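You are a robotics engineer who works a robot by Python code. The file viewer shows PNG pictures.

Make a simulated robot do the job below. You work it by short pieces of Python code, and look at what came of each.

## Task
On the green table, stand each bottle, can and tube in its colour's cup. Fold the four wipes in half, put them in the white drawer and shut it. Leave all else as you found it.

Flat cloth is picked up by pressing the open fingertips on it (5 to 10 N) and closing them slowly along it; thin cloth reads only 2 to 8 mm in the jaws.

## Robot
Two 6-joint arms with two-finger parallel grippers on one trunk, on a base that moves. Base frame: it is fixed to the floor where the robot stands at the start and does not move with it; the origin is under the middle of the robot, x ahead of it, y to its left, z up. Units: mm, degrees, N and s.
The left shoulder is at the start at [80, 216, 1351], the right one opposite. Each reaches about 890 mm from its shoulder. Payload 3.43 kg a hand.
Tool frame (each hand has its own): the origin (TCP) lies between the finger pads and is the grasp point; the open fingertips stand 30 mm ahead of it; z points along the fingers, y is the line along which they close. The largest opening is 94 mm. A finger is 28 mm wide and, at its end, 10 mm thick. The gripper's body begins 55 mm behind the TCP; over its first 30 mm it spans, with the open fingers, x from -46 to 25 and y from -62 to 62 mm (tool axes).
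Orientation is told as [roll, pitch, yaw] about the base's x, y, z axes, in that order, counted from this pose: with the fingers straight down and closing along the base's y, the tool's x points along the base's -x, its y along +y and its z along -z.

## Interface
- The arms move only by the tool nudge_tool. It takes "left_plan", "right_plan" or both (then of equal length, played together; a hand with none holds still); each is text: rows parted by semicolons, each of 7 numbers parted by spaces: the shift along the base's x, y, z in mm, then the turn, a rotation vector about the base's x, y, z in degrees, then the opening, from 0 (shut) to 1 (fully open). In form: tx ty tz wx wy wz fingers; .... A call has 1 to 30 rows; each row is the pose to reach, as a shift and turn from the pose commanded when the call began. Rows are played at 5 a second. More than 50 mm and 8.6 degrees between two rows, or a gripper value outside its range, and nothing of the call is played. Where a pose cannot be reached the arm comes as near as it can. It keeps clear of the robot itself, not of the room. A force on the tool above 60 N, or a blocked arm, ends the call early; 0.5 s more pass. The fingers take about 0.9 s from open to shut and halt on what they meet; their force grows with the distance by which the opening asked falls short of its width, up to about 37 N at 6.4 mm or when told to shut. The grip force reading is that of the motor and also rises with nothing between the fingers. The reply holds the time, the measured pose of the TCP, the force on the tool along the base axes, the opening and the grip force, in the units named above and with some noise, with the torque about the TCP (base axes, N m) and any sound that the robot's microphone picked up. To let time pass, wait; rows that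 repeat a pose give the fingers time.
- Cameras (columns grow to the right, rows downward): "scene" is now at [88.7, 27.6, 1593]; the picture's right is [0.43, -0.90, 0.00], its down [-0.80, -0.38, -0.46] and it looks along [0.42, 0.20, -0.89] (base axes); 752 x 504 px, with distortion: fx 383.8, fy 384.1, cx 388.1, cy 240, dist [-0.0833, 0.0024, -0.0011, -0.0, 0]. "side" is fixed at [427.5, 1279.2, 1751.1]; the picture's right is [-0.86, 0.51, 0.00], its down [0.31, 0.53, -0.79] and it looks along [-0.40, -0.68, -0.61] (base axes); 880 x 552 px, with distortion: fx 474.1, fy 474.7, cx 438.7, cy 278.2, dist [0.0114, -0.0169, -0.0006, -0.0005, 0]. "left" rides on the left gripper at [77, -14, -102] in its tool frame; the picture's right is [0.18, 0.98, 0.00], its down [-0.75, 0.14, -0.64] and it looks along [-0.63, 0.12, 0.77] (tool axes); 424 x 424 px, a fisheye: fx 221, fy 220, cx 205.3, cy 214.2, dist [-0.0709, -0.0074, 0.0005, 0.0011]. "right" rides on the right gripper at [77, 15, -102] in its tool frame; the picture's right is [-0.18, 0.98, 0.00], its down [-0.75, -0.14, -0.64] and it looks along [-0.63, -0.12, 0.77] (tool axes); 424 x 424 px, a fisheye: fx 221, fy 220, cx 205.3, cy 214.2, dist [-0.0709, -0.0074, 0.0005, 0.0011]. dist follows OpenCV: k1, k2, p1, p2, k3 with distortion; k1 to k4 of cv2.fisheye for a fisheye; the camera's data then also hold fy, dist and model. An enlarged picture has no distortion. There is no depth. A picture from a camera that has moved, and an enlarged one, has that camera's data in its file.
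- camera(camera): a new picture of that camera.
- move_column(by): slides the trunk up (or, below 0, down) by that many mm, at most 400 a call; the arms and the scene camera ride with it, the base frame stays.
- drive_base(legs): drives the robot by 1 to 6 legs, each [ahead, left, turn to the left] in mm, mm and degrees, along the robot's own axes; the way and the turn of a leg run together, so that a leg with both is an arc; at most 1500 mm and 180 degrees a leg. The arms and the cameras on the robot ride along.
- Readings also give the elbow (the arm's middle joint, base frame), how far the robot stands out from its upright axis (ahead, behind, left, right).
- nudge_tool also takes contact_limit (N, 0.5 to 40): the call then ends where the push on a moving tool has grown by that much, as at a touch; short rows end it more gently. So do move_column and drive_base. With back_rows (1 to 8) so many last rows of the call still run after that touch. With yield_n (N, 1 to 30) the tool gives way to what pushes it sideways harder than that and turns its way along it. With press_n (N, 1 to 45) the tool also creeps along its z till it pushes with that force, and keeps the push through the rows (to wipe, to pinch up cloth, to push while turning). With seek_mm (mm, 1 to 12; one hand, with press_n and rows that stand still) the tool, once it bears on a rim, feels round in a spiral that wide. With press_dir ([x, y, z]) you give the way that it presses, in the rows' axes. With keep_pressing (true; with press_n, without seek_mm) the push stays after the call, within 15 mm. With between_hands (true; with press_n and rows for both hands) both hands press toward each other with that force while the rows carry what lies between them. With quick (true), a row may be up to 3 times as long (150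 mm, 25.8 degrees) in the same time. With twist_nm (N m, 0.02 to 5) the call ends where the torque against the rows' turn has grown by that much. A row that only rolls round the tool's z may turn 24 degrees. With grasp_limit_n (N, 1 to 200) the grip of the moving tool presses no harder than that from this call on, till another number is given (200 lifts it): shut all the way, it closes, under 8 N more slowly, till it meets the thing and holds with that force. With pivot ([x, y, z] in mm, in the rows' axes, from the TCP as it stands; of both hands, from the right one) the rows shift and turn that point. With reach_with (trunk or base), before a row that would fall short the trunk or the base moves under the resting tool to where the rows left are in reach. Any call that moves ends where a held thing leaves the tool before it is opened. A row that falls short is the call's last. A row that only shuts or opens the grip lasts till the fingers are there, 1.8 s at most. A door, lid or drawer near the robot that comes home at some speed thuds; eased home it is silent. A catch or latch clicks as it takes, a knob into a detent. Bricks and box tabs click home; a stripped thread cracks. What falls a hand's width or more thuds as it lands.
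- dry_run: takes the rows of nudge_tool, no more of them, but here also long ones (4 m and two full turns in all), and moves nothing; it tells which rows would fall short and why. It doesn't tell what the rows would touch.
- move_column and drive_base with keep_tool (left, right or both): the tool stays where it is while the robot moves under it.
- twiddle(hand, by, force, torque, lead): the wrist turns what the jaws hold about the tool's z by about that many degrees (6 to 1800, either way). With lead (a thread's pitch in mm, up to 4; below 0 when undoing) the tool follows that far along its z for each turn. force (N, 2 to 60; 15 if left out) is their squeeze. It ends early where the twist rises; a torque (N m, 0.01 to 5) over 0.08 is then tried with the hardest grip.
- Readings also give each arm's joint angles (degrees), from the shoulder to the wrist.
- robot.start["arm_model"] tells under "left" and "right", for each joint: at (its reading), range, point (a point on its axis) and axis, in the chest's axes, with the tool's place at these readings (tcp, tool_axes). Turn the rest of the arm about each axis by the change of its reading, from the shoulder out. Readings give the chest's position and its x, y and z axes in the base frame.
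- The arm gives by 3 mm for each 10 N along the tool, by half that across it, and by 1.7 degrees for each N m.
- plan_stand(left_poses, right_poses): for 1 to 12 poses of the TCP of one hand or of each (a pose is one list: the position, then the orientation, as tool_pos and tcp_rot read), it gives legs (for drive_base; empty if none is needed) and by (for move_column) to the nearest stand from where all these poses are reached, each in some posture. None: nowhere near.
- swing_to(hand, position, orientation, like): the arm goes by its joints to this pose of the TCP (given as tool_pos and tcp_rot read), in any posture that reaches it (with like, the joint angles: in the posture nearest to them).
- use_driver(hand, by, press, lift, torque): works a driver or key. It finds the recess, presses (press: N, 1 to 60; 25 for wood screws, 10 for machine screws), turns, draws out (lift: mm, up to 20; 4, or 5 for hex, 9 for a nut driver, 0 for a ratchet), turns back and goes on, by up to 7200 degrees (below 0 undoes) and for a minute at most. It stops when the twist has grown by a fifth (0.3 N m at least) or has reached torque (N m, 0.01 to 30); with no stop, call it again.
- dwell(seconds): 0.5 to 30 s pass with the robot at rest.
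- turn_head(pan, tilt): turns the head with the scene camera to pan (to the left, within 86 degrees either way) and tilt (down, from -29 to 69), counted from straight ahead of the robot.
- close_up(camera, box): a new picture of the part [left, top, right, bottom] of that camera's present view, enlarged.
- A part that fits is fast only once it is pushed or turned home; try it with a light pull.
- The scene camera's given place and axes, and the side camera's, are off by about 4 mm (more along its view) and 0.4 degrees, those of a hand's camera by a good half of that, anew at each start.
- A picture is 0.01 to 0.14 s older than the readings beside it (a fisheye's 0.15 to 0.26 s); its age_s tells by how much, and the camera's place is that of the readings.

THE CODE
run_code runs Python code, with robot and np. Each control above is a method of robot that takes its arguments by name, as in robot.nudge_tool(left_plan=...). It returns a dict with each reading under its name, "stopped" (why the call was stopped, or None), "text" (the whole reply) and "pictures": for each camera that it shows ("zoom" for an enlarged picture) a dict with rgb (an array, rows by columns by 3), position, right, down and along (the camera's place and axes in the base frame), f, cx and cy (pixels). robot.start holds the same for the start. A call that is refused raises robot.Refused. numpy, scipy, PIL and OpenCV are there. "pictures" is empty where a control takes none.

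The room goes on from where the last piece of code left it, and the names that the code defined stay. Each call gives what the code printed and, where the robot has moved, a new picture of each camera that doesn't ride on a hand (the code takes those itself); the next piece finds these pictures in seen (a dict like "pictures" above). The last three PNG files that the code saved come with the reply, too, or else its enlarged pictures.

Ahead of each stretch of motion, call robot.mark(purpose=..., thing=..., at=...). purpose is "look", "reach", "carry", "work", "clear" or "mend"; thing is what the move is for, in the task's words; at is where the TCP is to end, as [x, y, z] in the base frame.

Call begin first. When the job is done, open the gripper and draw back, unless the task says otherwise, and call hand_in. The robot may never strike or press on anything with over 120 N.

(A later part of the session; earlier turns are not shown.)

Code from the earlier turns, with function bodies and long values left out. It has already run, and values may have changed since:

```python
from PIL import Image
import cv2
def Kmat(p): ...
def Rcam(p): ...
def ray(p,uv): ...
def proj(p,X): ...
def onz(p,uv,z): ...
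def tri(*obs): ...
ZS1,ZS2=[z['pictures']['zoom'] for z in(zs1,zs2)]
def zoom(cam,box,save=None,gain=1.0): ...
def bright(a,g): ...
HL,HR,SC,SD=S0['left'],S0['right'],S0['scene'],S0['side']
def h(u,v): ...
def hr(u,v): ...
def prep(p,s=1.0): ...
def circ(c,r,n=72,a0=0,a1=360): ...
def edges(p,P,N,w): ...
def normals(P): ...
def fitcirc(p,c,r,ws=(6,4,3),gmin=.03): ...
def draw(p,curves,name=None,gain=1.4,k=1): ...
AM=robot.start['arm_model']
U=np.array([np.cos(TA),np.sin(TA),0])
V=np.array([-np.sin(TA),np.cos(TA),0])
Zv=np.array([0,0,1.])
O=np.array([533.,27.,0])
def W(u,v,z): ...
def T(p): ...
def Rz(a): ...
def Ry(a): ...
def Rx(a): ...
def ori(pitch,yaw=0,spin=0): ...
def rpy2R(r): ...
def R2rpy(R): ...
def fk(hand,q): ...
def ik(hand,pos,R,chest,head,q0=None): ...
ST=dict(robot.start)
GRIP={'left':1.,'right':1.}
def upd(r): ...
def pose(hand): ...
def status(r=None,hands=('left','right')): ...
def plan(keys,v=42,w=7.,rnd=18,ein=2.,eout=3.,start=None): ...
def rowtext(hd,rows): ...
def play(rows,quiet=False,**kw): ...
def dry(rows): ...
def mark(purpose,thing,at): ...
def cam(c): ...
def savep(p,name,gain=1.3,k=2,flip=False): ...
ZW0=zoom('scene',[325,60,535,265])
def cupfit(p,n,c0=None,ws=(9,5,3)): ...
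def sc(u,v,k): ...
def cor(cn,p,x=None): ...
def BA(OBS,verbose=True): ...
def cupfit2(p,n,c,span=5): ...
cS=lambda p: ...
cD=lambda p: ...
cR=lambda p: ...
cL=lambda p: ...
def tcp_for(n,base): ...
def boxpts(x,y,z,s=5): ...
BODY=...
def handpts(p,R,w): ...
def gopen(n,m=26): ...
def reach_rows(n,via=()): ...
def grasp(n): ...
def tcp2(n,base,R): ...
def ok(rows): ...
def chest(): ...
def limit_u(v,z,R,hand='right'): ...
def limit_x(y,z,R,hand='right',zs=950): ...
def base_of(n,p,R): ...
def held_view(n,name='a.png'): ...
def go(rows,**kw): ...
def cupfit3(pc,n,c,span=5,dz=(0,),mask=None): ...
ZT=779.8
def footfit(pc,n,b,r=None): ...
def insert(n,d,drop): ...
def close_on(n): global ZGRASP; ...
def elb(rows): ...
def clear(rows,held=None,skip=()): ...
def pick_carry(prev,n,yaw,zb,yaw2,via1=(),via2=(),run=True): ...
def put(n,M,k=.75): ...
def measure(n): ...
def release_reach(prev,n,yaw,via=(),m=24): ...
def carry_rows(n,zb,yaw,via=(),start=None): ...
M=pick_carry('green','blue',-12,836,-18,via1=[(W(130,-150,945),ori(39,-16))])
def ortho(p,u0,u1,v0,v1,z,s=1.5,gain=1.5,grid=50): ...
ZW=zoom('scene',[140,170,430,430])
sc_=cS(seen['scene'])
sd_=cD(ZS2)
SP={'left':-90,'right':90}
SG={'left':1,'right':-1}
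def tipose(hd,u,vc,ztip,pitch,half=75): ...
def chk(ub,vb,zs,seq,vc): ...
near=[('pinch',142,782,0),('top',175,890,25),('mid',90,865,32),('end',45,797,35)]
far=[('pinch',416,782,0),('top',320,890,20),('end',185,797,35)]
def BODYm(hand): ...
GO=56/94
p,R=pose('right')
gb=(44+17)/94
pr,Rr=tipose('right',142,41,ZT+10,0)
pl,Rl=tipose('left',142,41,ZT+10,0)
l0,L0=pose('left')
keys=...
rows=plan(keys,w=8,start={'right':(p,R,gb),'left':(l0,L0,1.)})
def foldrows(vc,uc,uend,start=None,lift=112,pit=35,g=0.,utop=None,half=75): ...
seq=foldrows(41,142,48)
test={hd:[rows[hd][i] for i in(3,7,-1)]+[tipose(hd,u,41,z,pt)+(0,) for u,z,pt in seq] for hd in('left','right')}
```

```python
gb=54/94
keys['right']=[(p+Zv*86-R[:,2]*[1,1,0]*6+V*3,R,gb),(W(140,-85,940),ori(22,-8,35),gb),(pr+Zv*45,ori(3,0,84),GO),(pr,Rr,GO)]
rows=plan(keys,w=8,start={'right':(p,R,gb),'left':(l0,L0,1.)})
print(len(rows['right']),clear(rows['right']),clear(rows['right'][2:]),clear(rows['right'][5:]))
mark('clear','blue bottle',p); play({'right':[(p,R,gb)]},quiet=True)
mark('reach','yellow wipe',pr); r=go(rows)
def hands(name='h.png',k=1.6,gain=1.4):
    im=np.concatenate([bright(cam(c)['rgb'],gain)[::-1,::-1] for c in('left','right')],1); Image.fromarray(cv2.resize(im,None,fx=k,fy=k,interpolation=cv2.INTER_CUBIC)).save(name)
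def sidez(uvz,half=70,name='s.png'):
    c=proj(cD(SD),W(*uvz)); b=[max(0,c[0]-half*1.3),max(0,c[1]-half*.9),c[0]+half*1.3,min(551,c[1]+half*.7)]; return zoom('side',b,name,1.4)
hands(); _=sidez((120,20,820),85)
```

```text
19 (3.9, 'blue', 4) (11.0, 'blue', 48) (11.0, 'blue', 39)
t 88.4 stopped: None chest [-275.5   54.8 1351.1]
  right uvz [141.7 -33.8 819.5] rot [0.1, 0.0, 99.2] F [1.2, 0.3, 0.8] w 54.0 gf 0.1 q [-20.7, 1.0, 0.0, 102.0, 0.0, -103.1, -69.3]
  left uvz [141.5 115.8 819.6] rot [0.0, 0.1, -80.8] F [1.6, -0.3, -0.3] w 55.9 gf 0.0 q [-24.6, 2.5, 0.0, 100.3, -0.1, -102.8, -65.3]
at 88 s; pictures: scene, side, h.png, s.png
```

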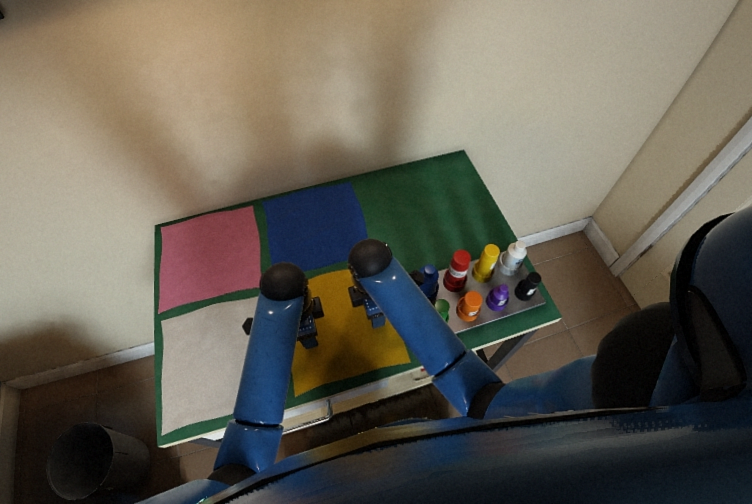

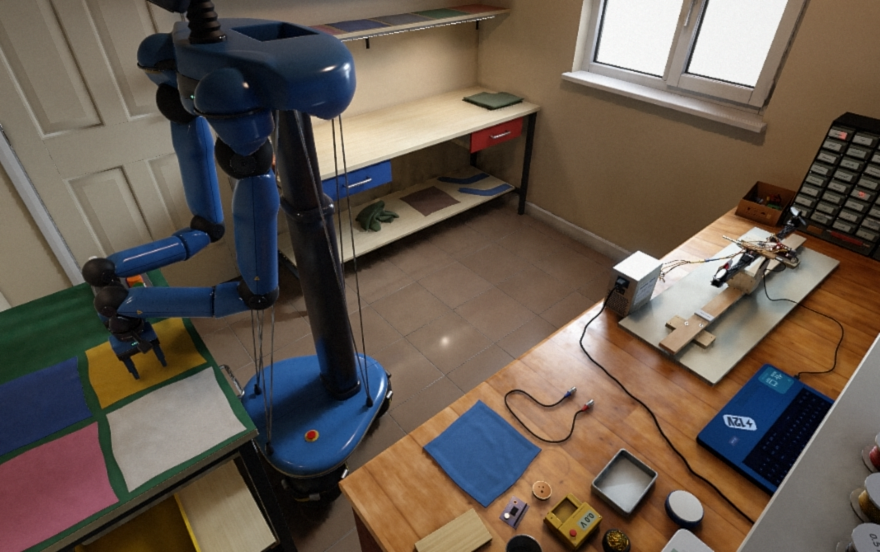

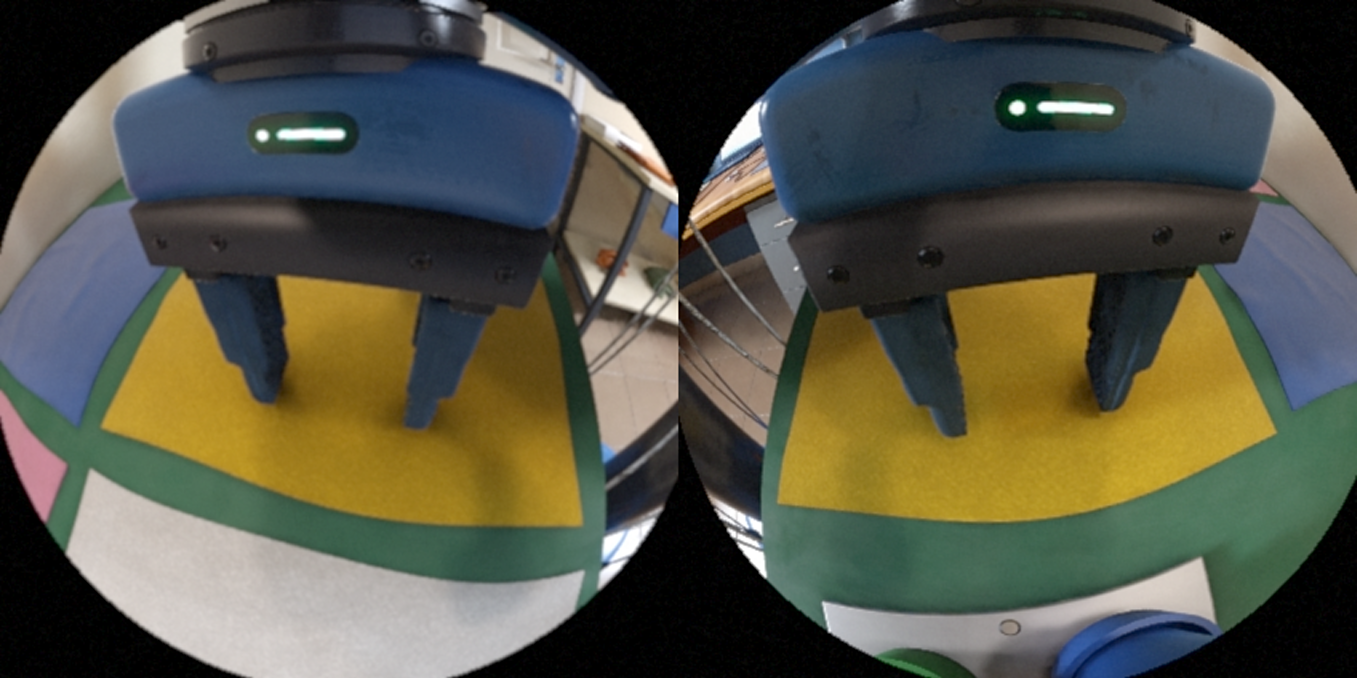

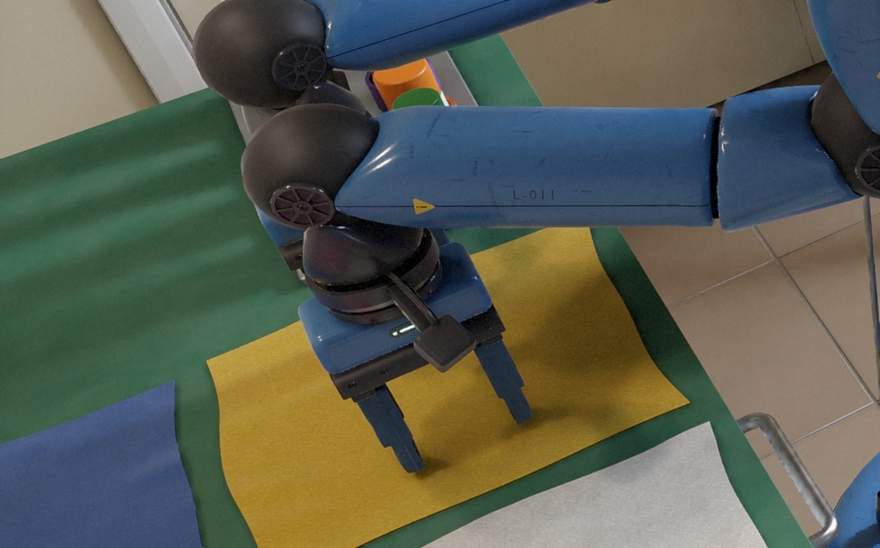

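```python
def hp(u,v,k=1.6):
    side='left' if u<424*k else 'right'; u=u%(424*k); return side,(423-((u+.5)/k-.5),423-((v+.5)/k-.5))
PH={'left':cL(cam('left')),'right':cR(cam('right'))}
for uv in[(102,428),(582,526),(778,503),(1277,434)]:
    s_,q_=hp(*uv); print(s_,T(onz(PH[s_],q_,ZT+1.5)))
def pinch(f=7,nhold=4,nclose=8,shift=None):
    rows={}
    for hd in('left','right'):
        p,R=pose(hd); g0=ST[hd+'_grip_width']/94 if abs(ST[hd+'_grip_width']/94-GRIP[hd])>.05 else GRIP[hd]
        gs=[g0]*nhold+list(np.linspace(g0,0,nclose+1)[1:])+[0,0]
        rows[hd]=[(p+(0 if shift is None else shift*(1-g/g0)),R,g) for g in gs]
    return play(rows,press_n=f)
mark('work','yellow wipe',pose('right')[0]-Zv*8); r=pinch(); print(r['text'][-400:])
hands(); _=sidez((120,20,820),85)
```

```text
left [266.8 165.1 781.3]
left [ 20.4 172.  781.3]
right [ 12.9 -77.1 781.3]
right [264.8 -86.2 781.3]
t 96.7 stopped: None chest [-277.6   54.8 1351.2]
  left uvz [140.2 115.7 811.4] rot [-0.1, -0.2, -80.8] F [-3.7, -0.5, 7.7] w 6.0 gf 4.9 q [-24.5, 2.4, 0.0, 98.7, 0.3, -101.3, -65.4]
  right uvz [141.3 -33.4 811.4] rot [-0.1, -0.1, 99.1] F [0.0, 0.9, 6.9] w 8.2 gf 8.9 q [-20.7, 0.9, 0.0, 100.5, 0.1, -101.3, -69.2]
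 allow a turn about the tool's z of: [100.0, -230.0]
right joints allow a turn about the tool's z of: [240.0, -100.0]
trunk travel left (down, up): [-683.0, 157.0]
robot x, y, heading: [251.1, 37.9, 9.3]
stands out: [470.0, 390.0, 330.0, 330.0]
chest position: [250.2, 36.5, 1351.2]
chest axes: [[0.9872, 0.1592, 0.0017], [-0.1592, 0.9872, 0.0], [-0.0017, -0.0003, 1.0]]
head pan, tilt: [-17.9, 58.0]
at 97 s; pictures: scene, side, h.png, s.png
```

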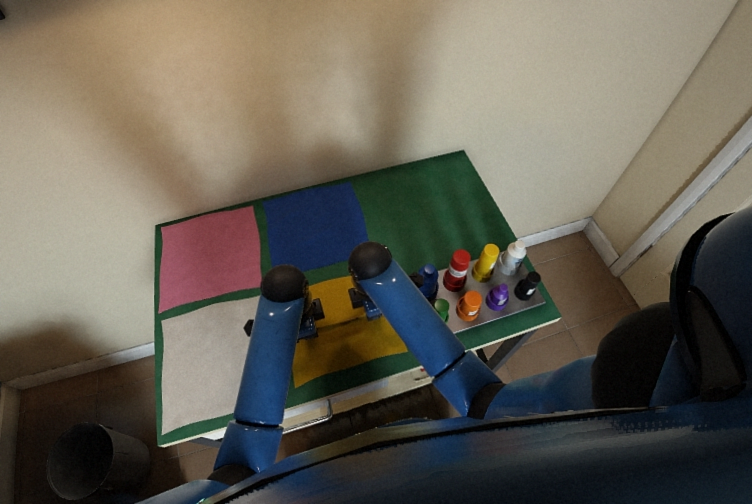

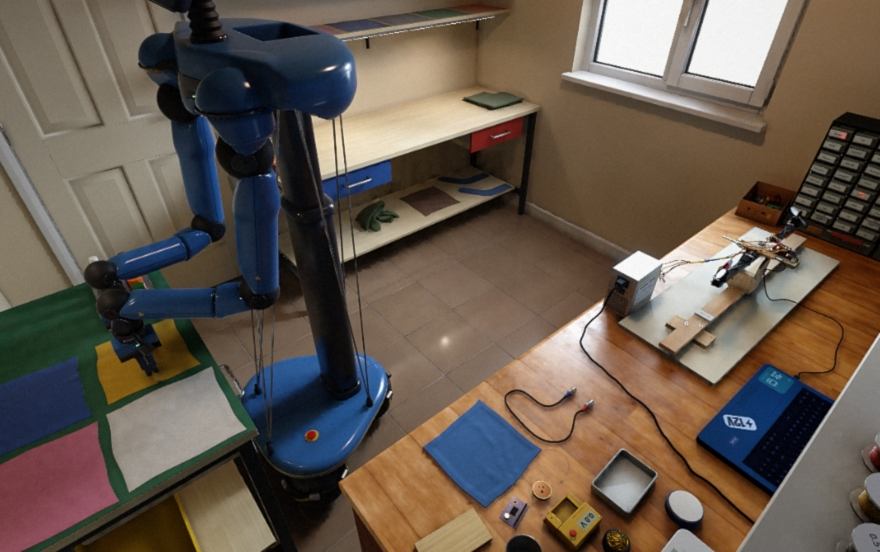

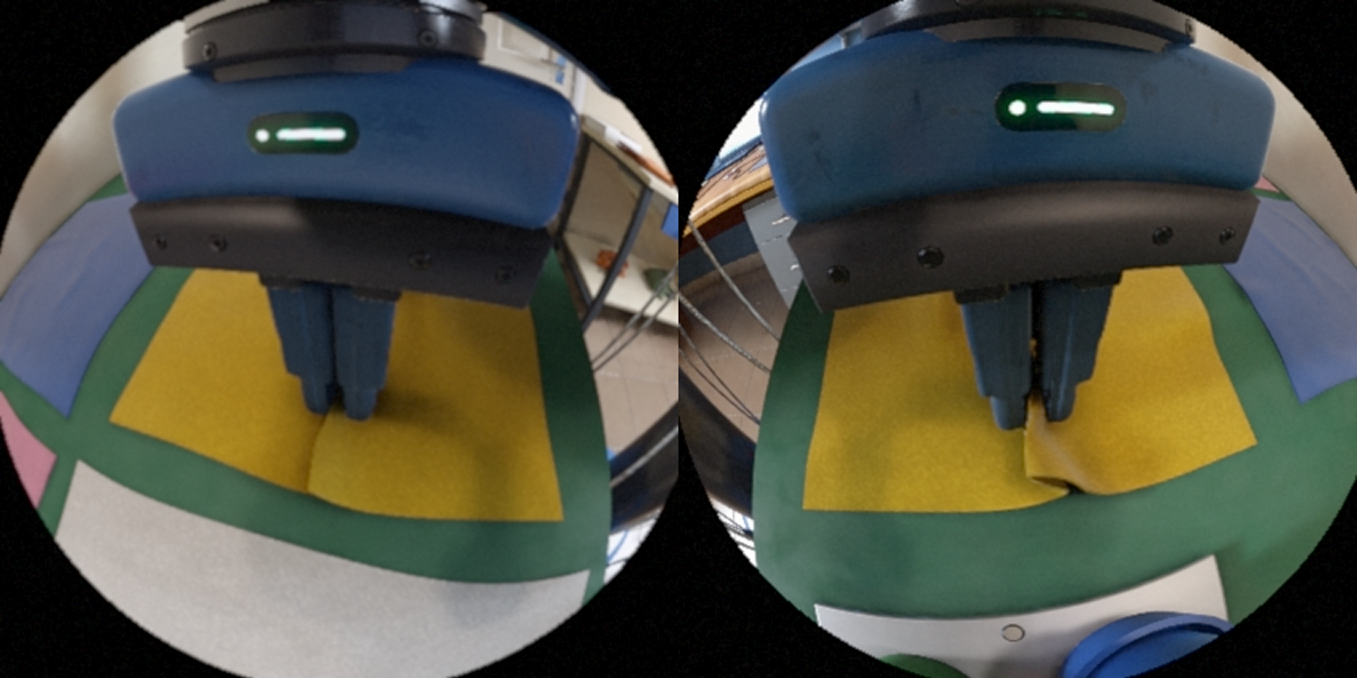

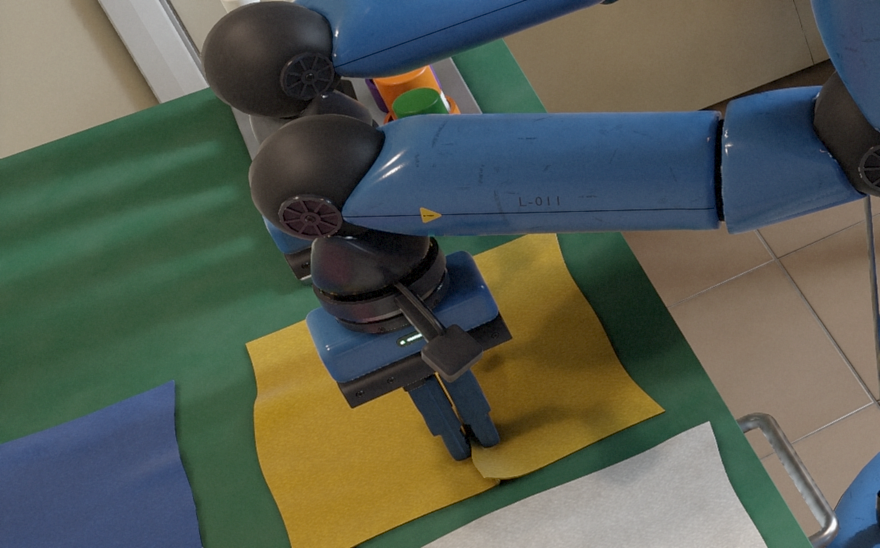

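```python
def handz(name='h.png',box=(130,90,290,230),k=1.8,gain=1.6):
    im=np.concatenate([bright(zoom(c,box)['rgb'],gain)[::-1,::-1] for c in('left','right')],1); Image.fromarray(cv2.resize(im,None,fx=k,fy=k,interpolation=cv2.INTER_CUBIC)).save(name)
handz()
def top(u0=-60,u1=330,v0=-130,v1=230,name='t.png',z=None,s=2.):
    p0=cS(cam('scene')); c=proj(p0,[W(u,v,ZT) for u in(u0,u1) for v in(v0,v1)]); b=np.r_[np.maximum(c.min(0),0),np.minimum(c.max(0),[751,503])]
    p=cS(zoom('scene',b)); im=ortho(p,u0,u1,v0,v1,ZT+2 if z is None else z,s); 
    if name: Image.fromarray(im).save(name)
    return p
_=top()
r=robot.camera(camera='left'); print(r['text'])
```

```text
taken
at 97 s; pictures: h.png, t.png
```

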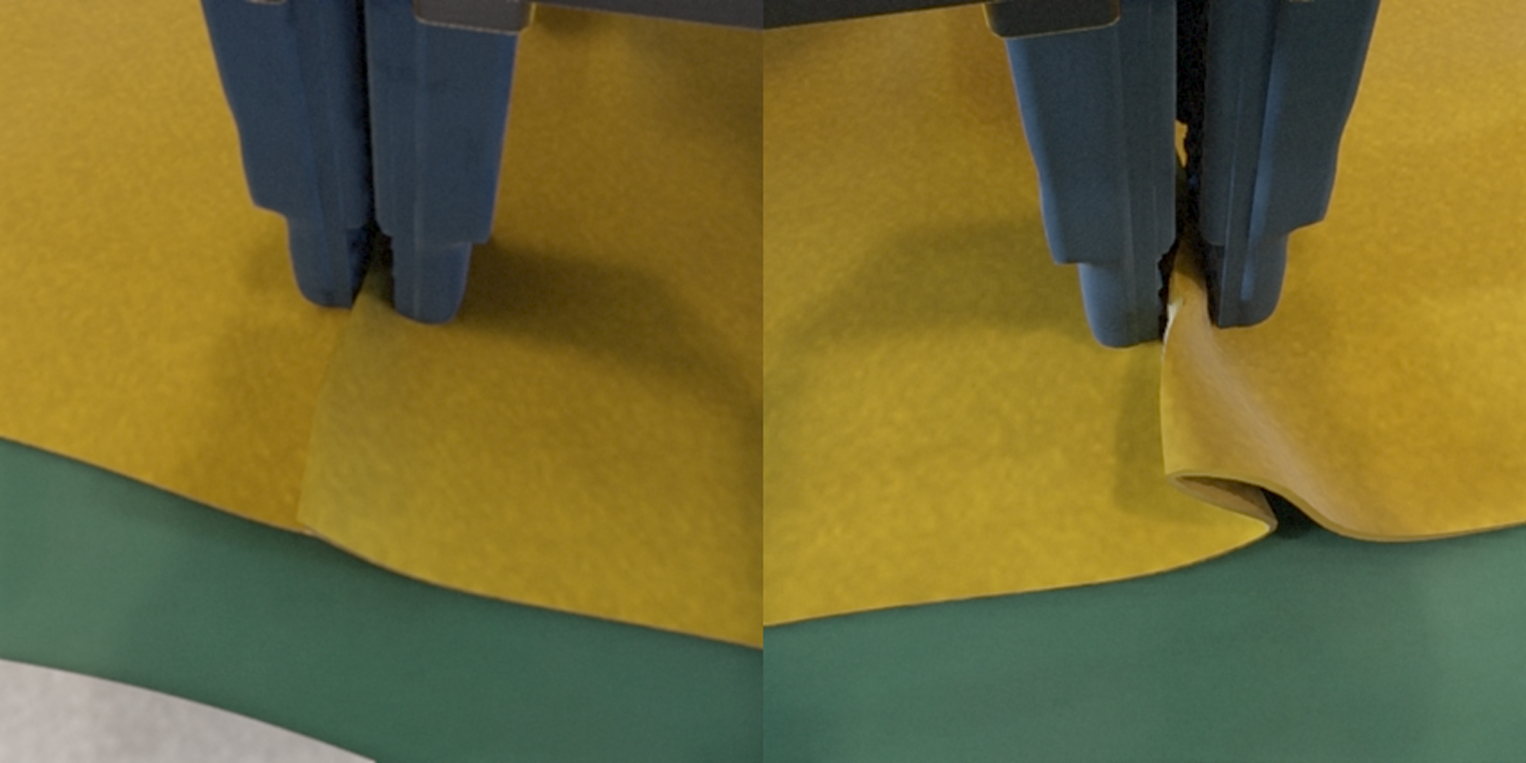

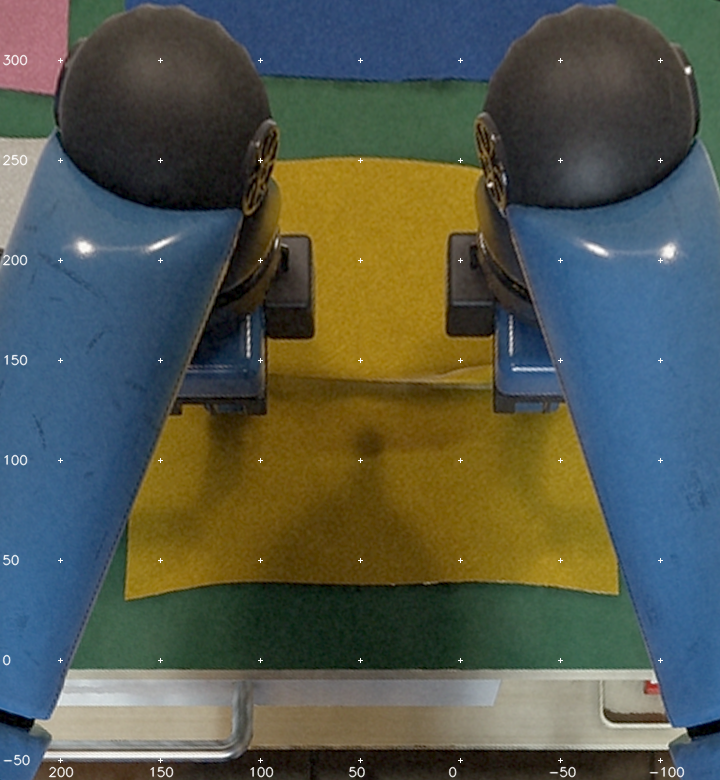

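```python
def two(seq,vc,g=None,half=75,**kw):
    keys={hd:[tipose(hd,s[0],(s[4] if len(s)>4 else vc),s[1],s[2],half)+((s[3] if len(s)>3 and s[3] is not None else g),) for s in seq] for hd in('left','right')}
    return plan(keys,**kw)
rows=two([(145,ZT+60,6),(158,ZT+108,15),(180,ZT+118,20)],41,0.,v=26,w=5)
print(len(rows['left']),clear(rows['right']))
mark('work','yellow wipe',rows['right'][-1][0]); r=go(rows)
hands(); _=sidez((150,20,850),85)
```

```text
8 (9.0, 'blue', 0)
t 98.8 stopped: None chest [-275.5   54.9 1351.1]
  left uvz [171.5 116.3 923.8] rot [20.2, 0.2, -80.7] F [-0.6, 0.5, -0.8] w 1.9 gf 37.0 q [-27.5, 0.5, 0.0, 119.5, -9.5, -101.9, -65.9]
  right uvz [170.3 -34.3 922.9] rot [-19.8, 0.2, 99.3] F [0.3, 1.5, -0.8] w 7.9 gf 8.5 q [-23.3, -1.1, 0.0, 121.3, -8.0, -101.9, -69.8]
at 100 s; pictures: scene, side, h.png, s.png
```

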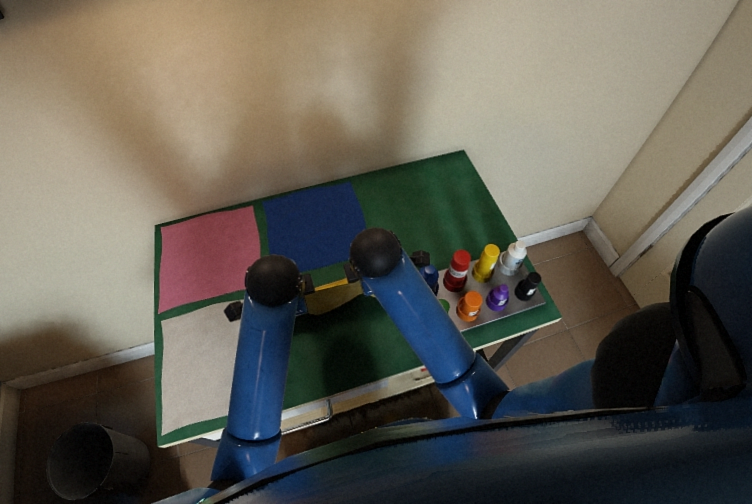

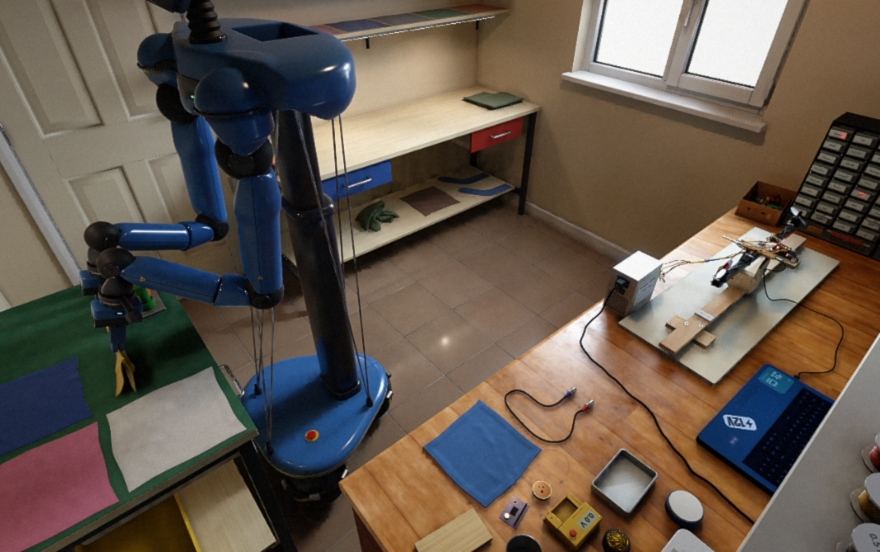

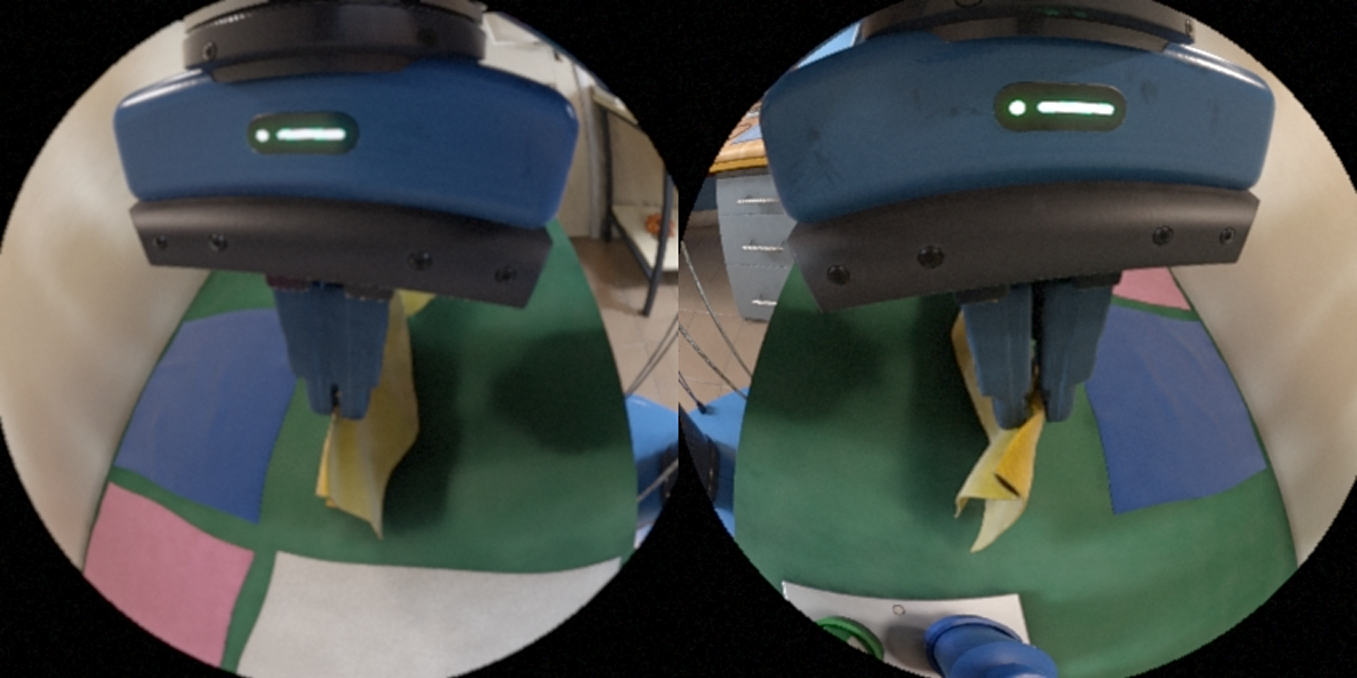

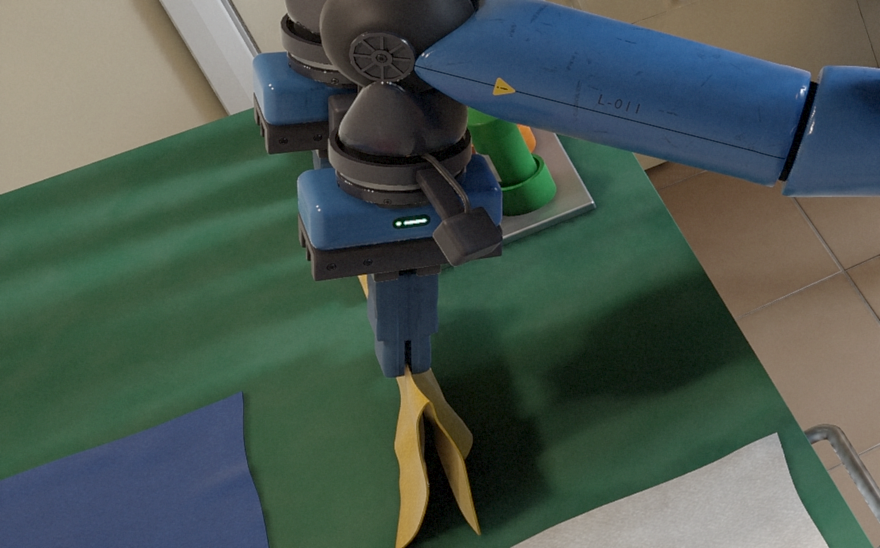

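```python
sz=sidez((170,60,800),55,'s.png')
PH={'left':cL(cam('left')),'right':cR(cam('right'))}
s_,q_=hp(381,538); x,e=tri((PH[s_],q_),(cD(_),(480,535))); print(T(x),e)
handz(box=(130,50,290,210))
_t=top(z=ZT+2)
```

```text
[188.6 166.2 782.8] [1.6 1.6]
at 100 s; pictures: s.png, h.png, t.png
```

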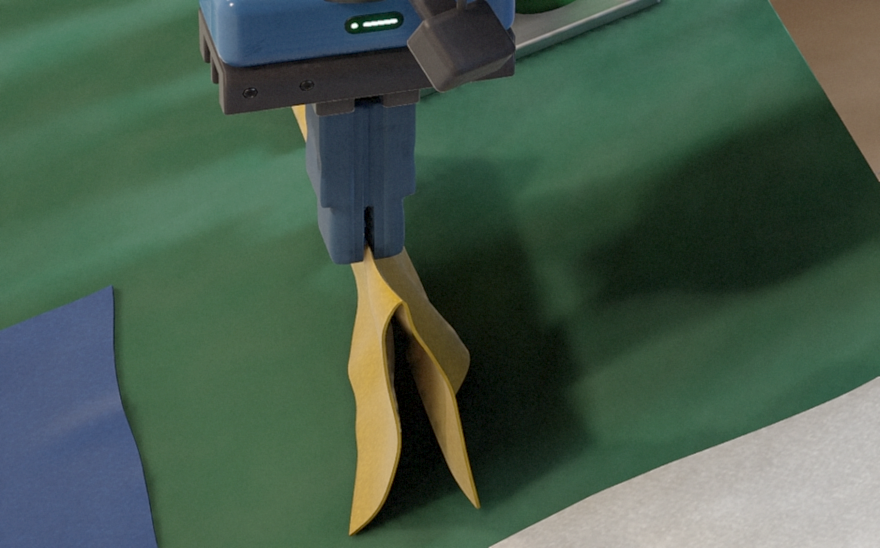

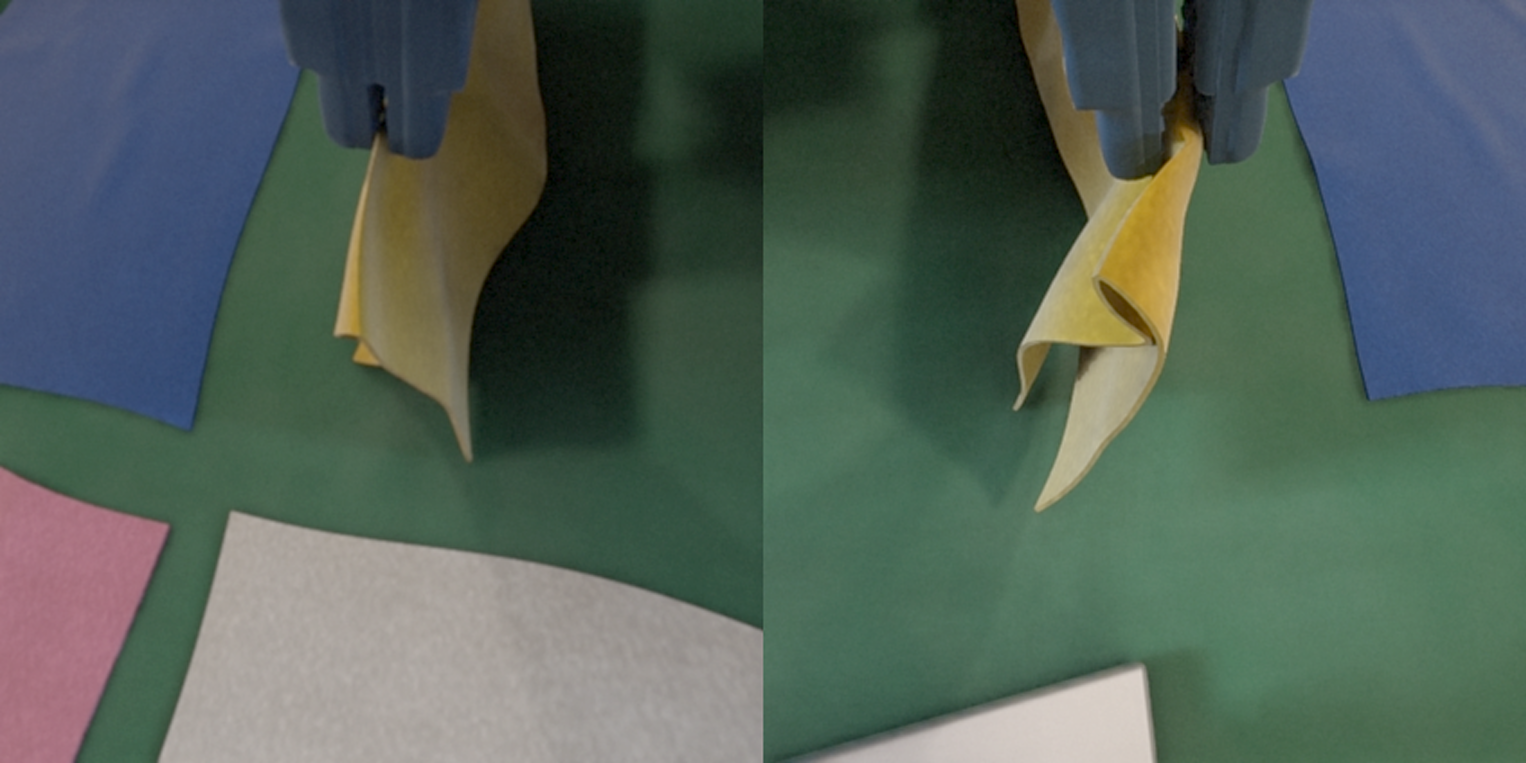

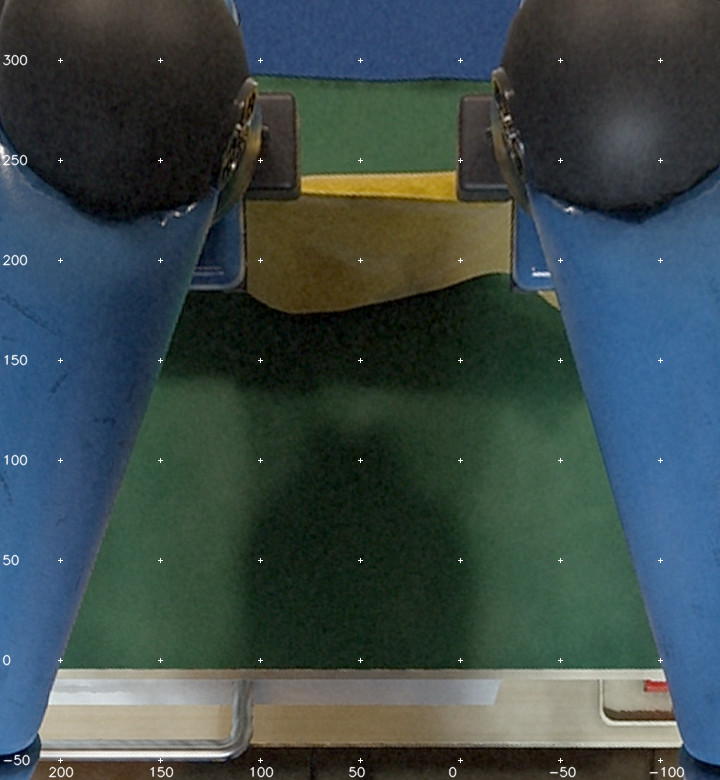

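```python
def layseq(utop,uend,ztop,zend,p0=20,p1=33):
    return [(utop-(utop-uend)*np.sin(np.radians(a))**1.15,zend+(ztop-zend)*np.cos(np.radians(a))*(1-.12*np.sin(np.radians(2*a))),p0+(p1-p0)*a/90) for a in(15,30,45,60,75,90)]
rows=two(layseq(180,46,ZT+118,ZT+16),41,0.,v=20,w=4,rnd=6)
print(len(rows['left']),clear(rows['right']))
mark('work','yellow wipe',rows['right'][-1][0]); r=go(rows)
hands(); _=sidez((100,30,800),75); _t=top()
```

```text
12 (78.0, 'green', 33)
t 102.6 stopped: None chest [-275.5   54.8 1351.1]
  left uvz [ 29.9 116.3 820.7] rot [32.7, -0.1, -80.7] F [-0.7, 1.1, -0.2] w 1.9 gf 37.3 q [-53.3, -26.3, 0.0, 120.0, -26.7, -74.4, -33.6]
  right uvz [ 29.9 -34.2 820.9] rot [-32.7, 0.0, 99.0] F [0.4, 0.7, -2.4] w 8.2 gf 8.6 q [-48.0, -29.7, 0.0, 121.9, -25.2, -70.9, -38.0]
at 103 s; pictures: scene, side, h.png, s.png, t.png
```

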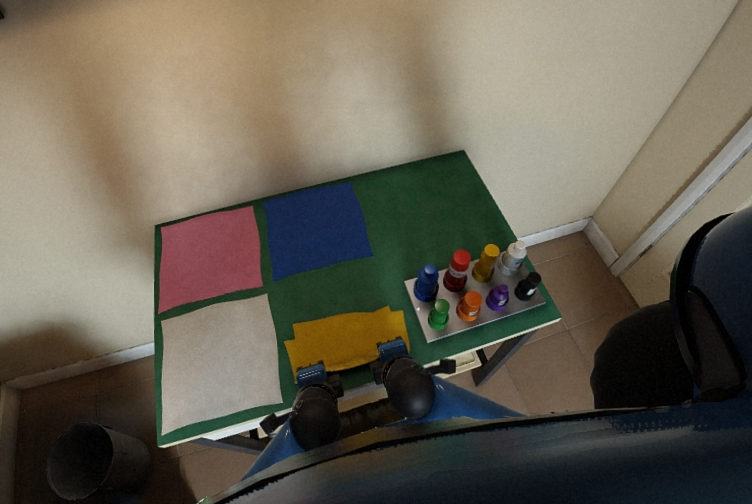

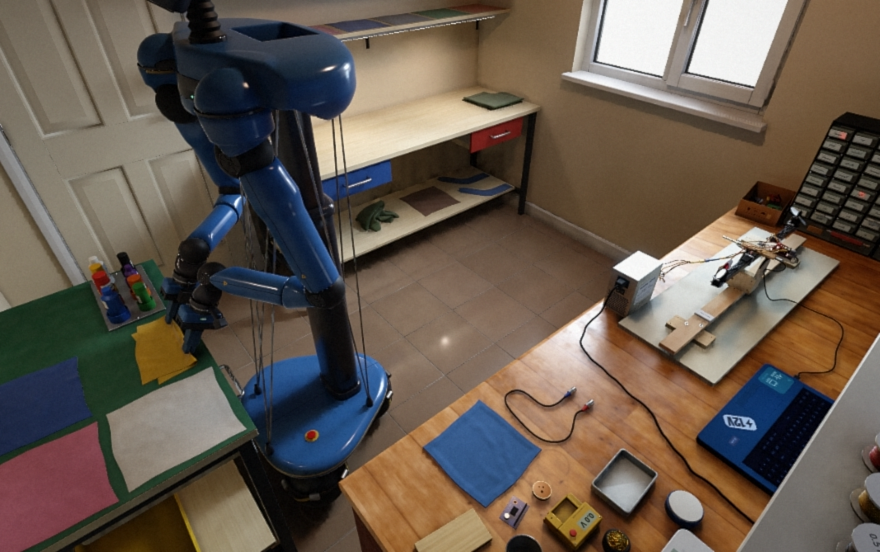

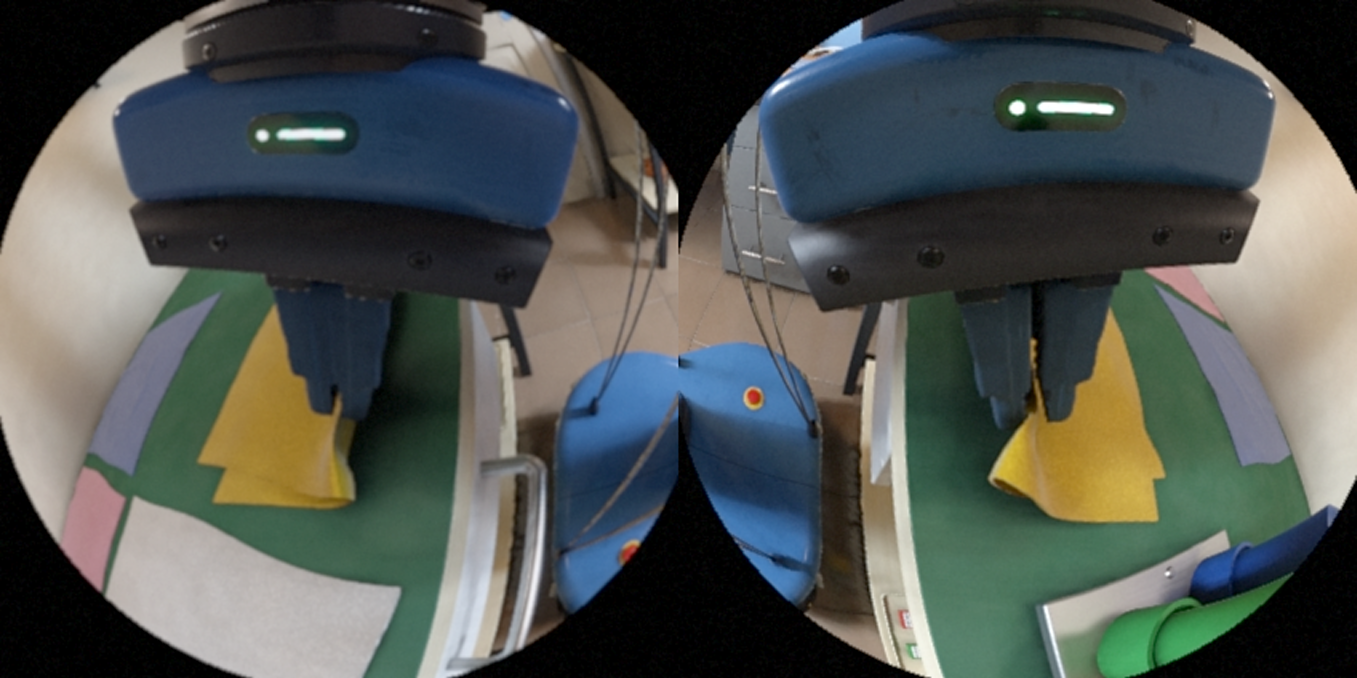

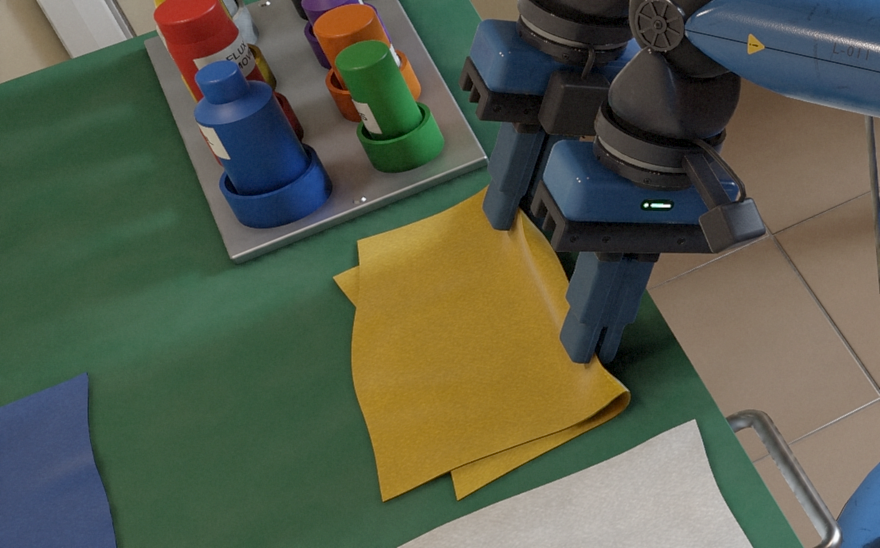

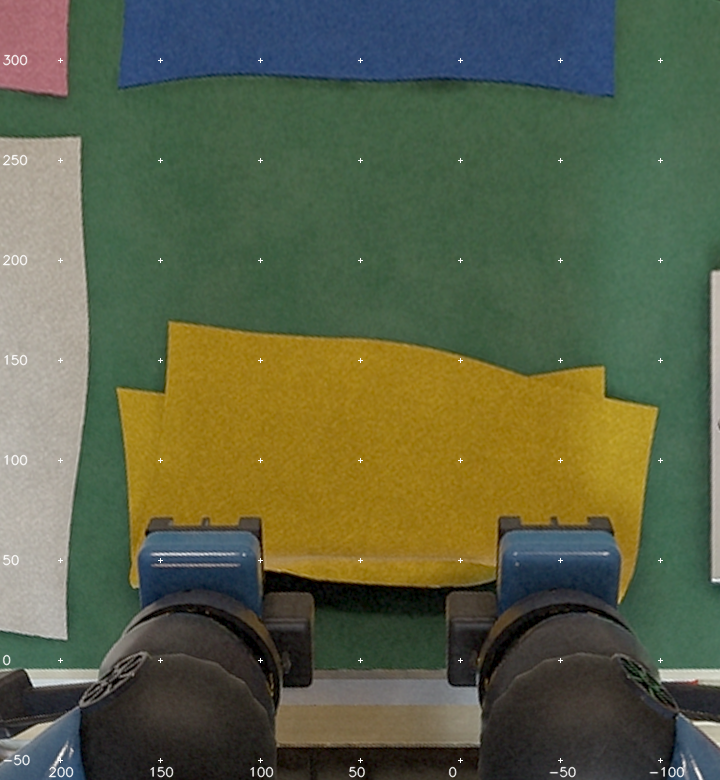

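```python
def letgo(u,vc,z,pit,g=26/94,half=75,back=(14,50),quiet=False):
    rows={hd:[pose(hd)+(g,)] for hd in('left','right')}
    mv=two([(u-back[0],z+back[1],pit-6,g)],vc,half=half,v=22,ein=1.5,eout=1.5,start={hd:pose(hd)+(g,) for hd in('left','right')})
    return go({hd:rows[hd]+mv[hd] for hd in rows},quiet=quiet)
mark('clear','yellow wipe',pose('right')[0]+Zv*50); r=letgo(46,41,ZT+16,33)
handz(box=(130,40,330,220)); _=sidez((100,60,790),60); TY=top(-40,220,-130,210,s=3)
```

```text
t 104.7 stopped: None chest [-275.3   55.  1351.1]
  left uvz [ 17.7 116.3 872.4] rot [27.2, 0.0, -80.8] F [0.4, -0.3, -1.6] w 25.9 gf 0.0 q [-52.3, -25.3, 0.0, 130.4, -21.3, -87.8, -40.2]
  right uvz [ 18.6 -34.1 873.1] rot [-27.3, -0.1, 99.6] F [-0.3, -0.1, -2.1] w 26.2 gf 0.0 q [-46.4, -29.0, 0.0, 132.7, -19.3, -84.2, -45.4]
at 105 s; pictures: scene, side, h.png, s.png, t.png
```

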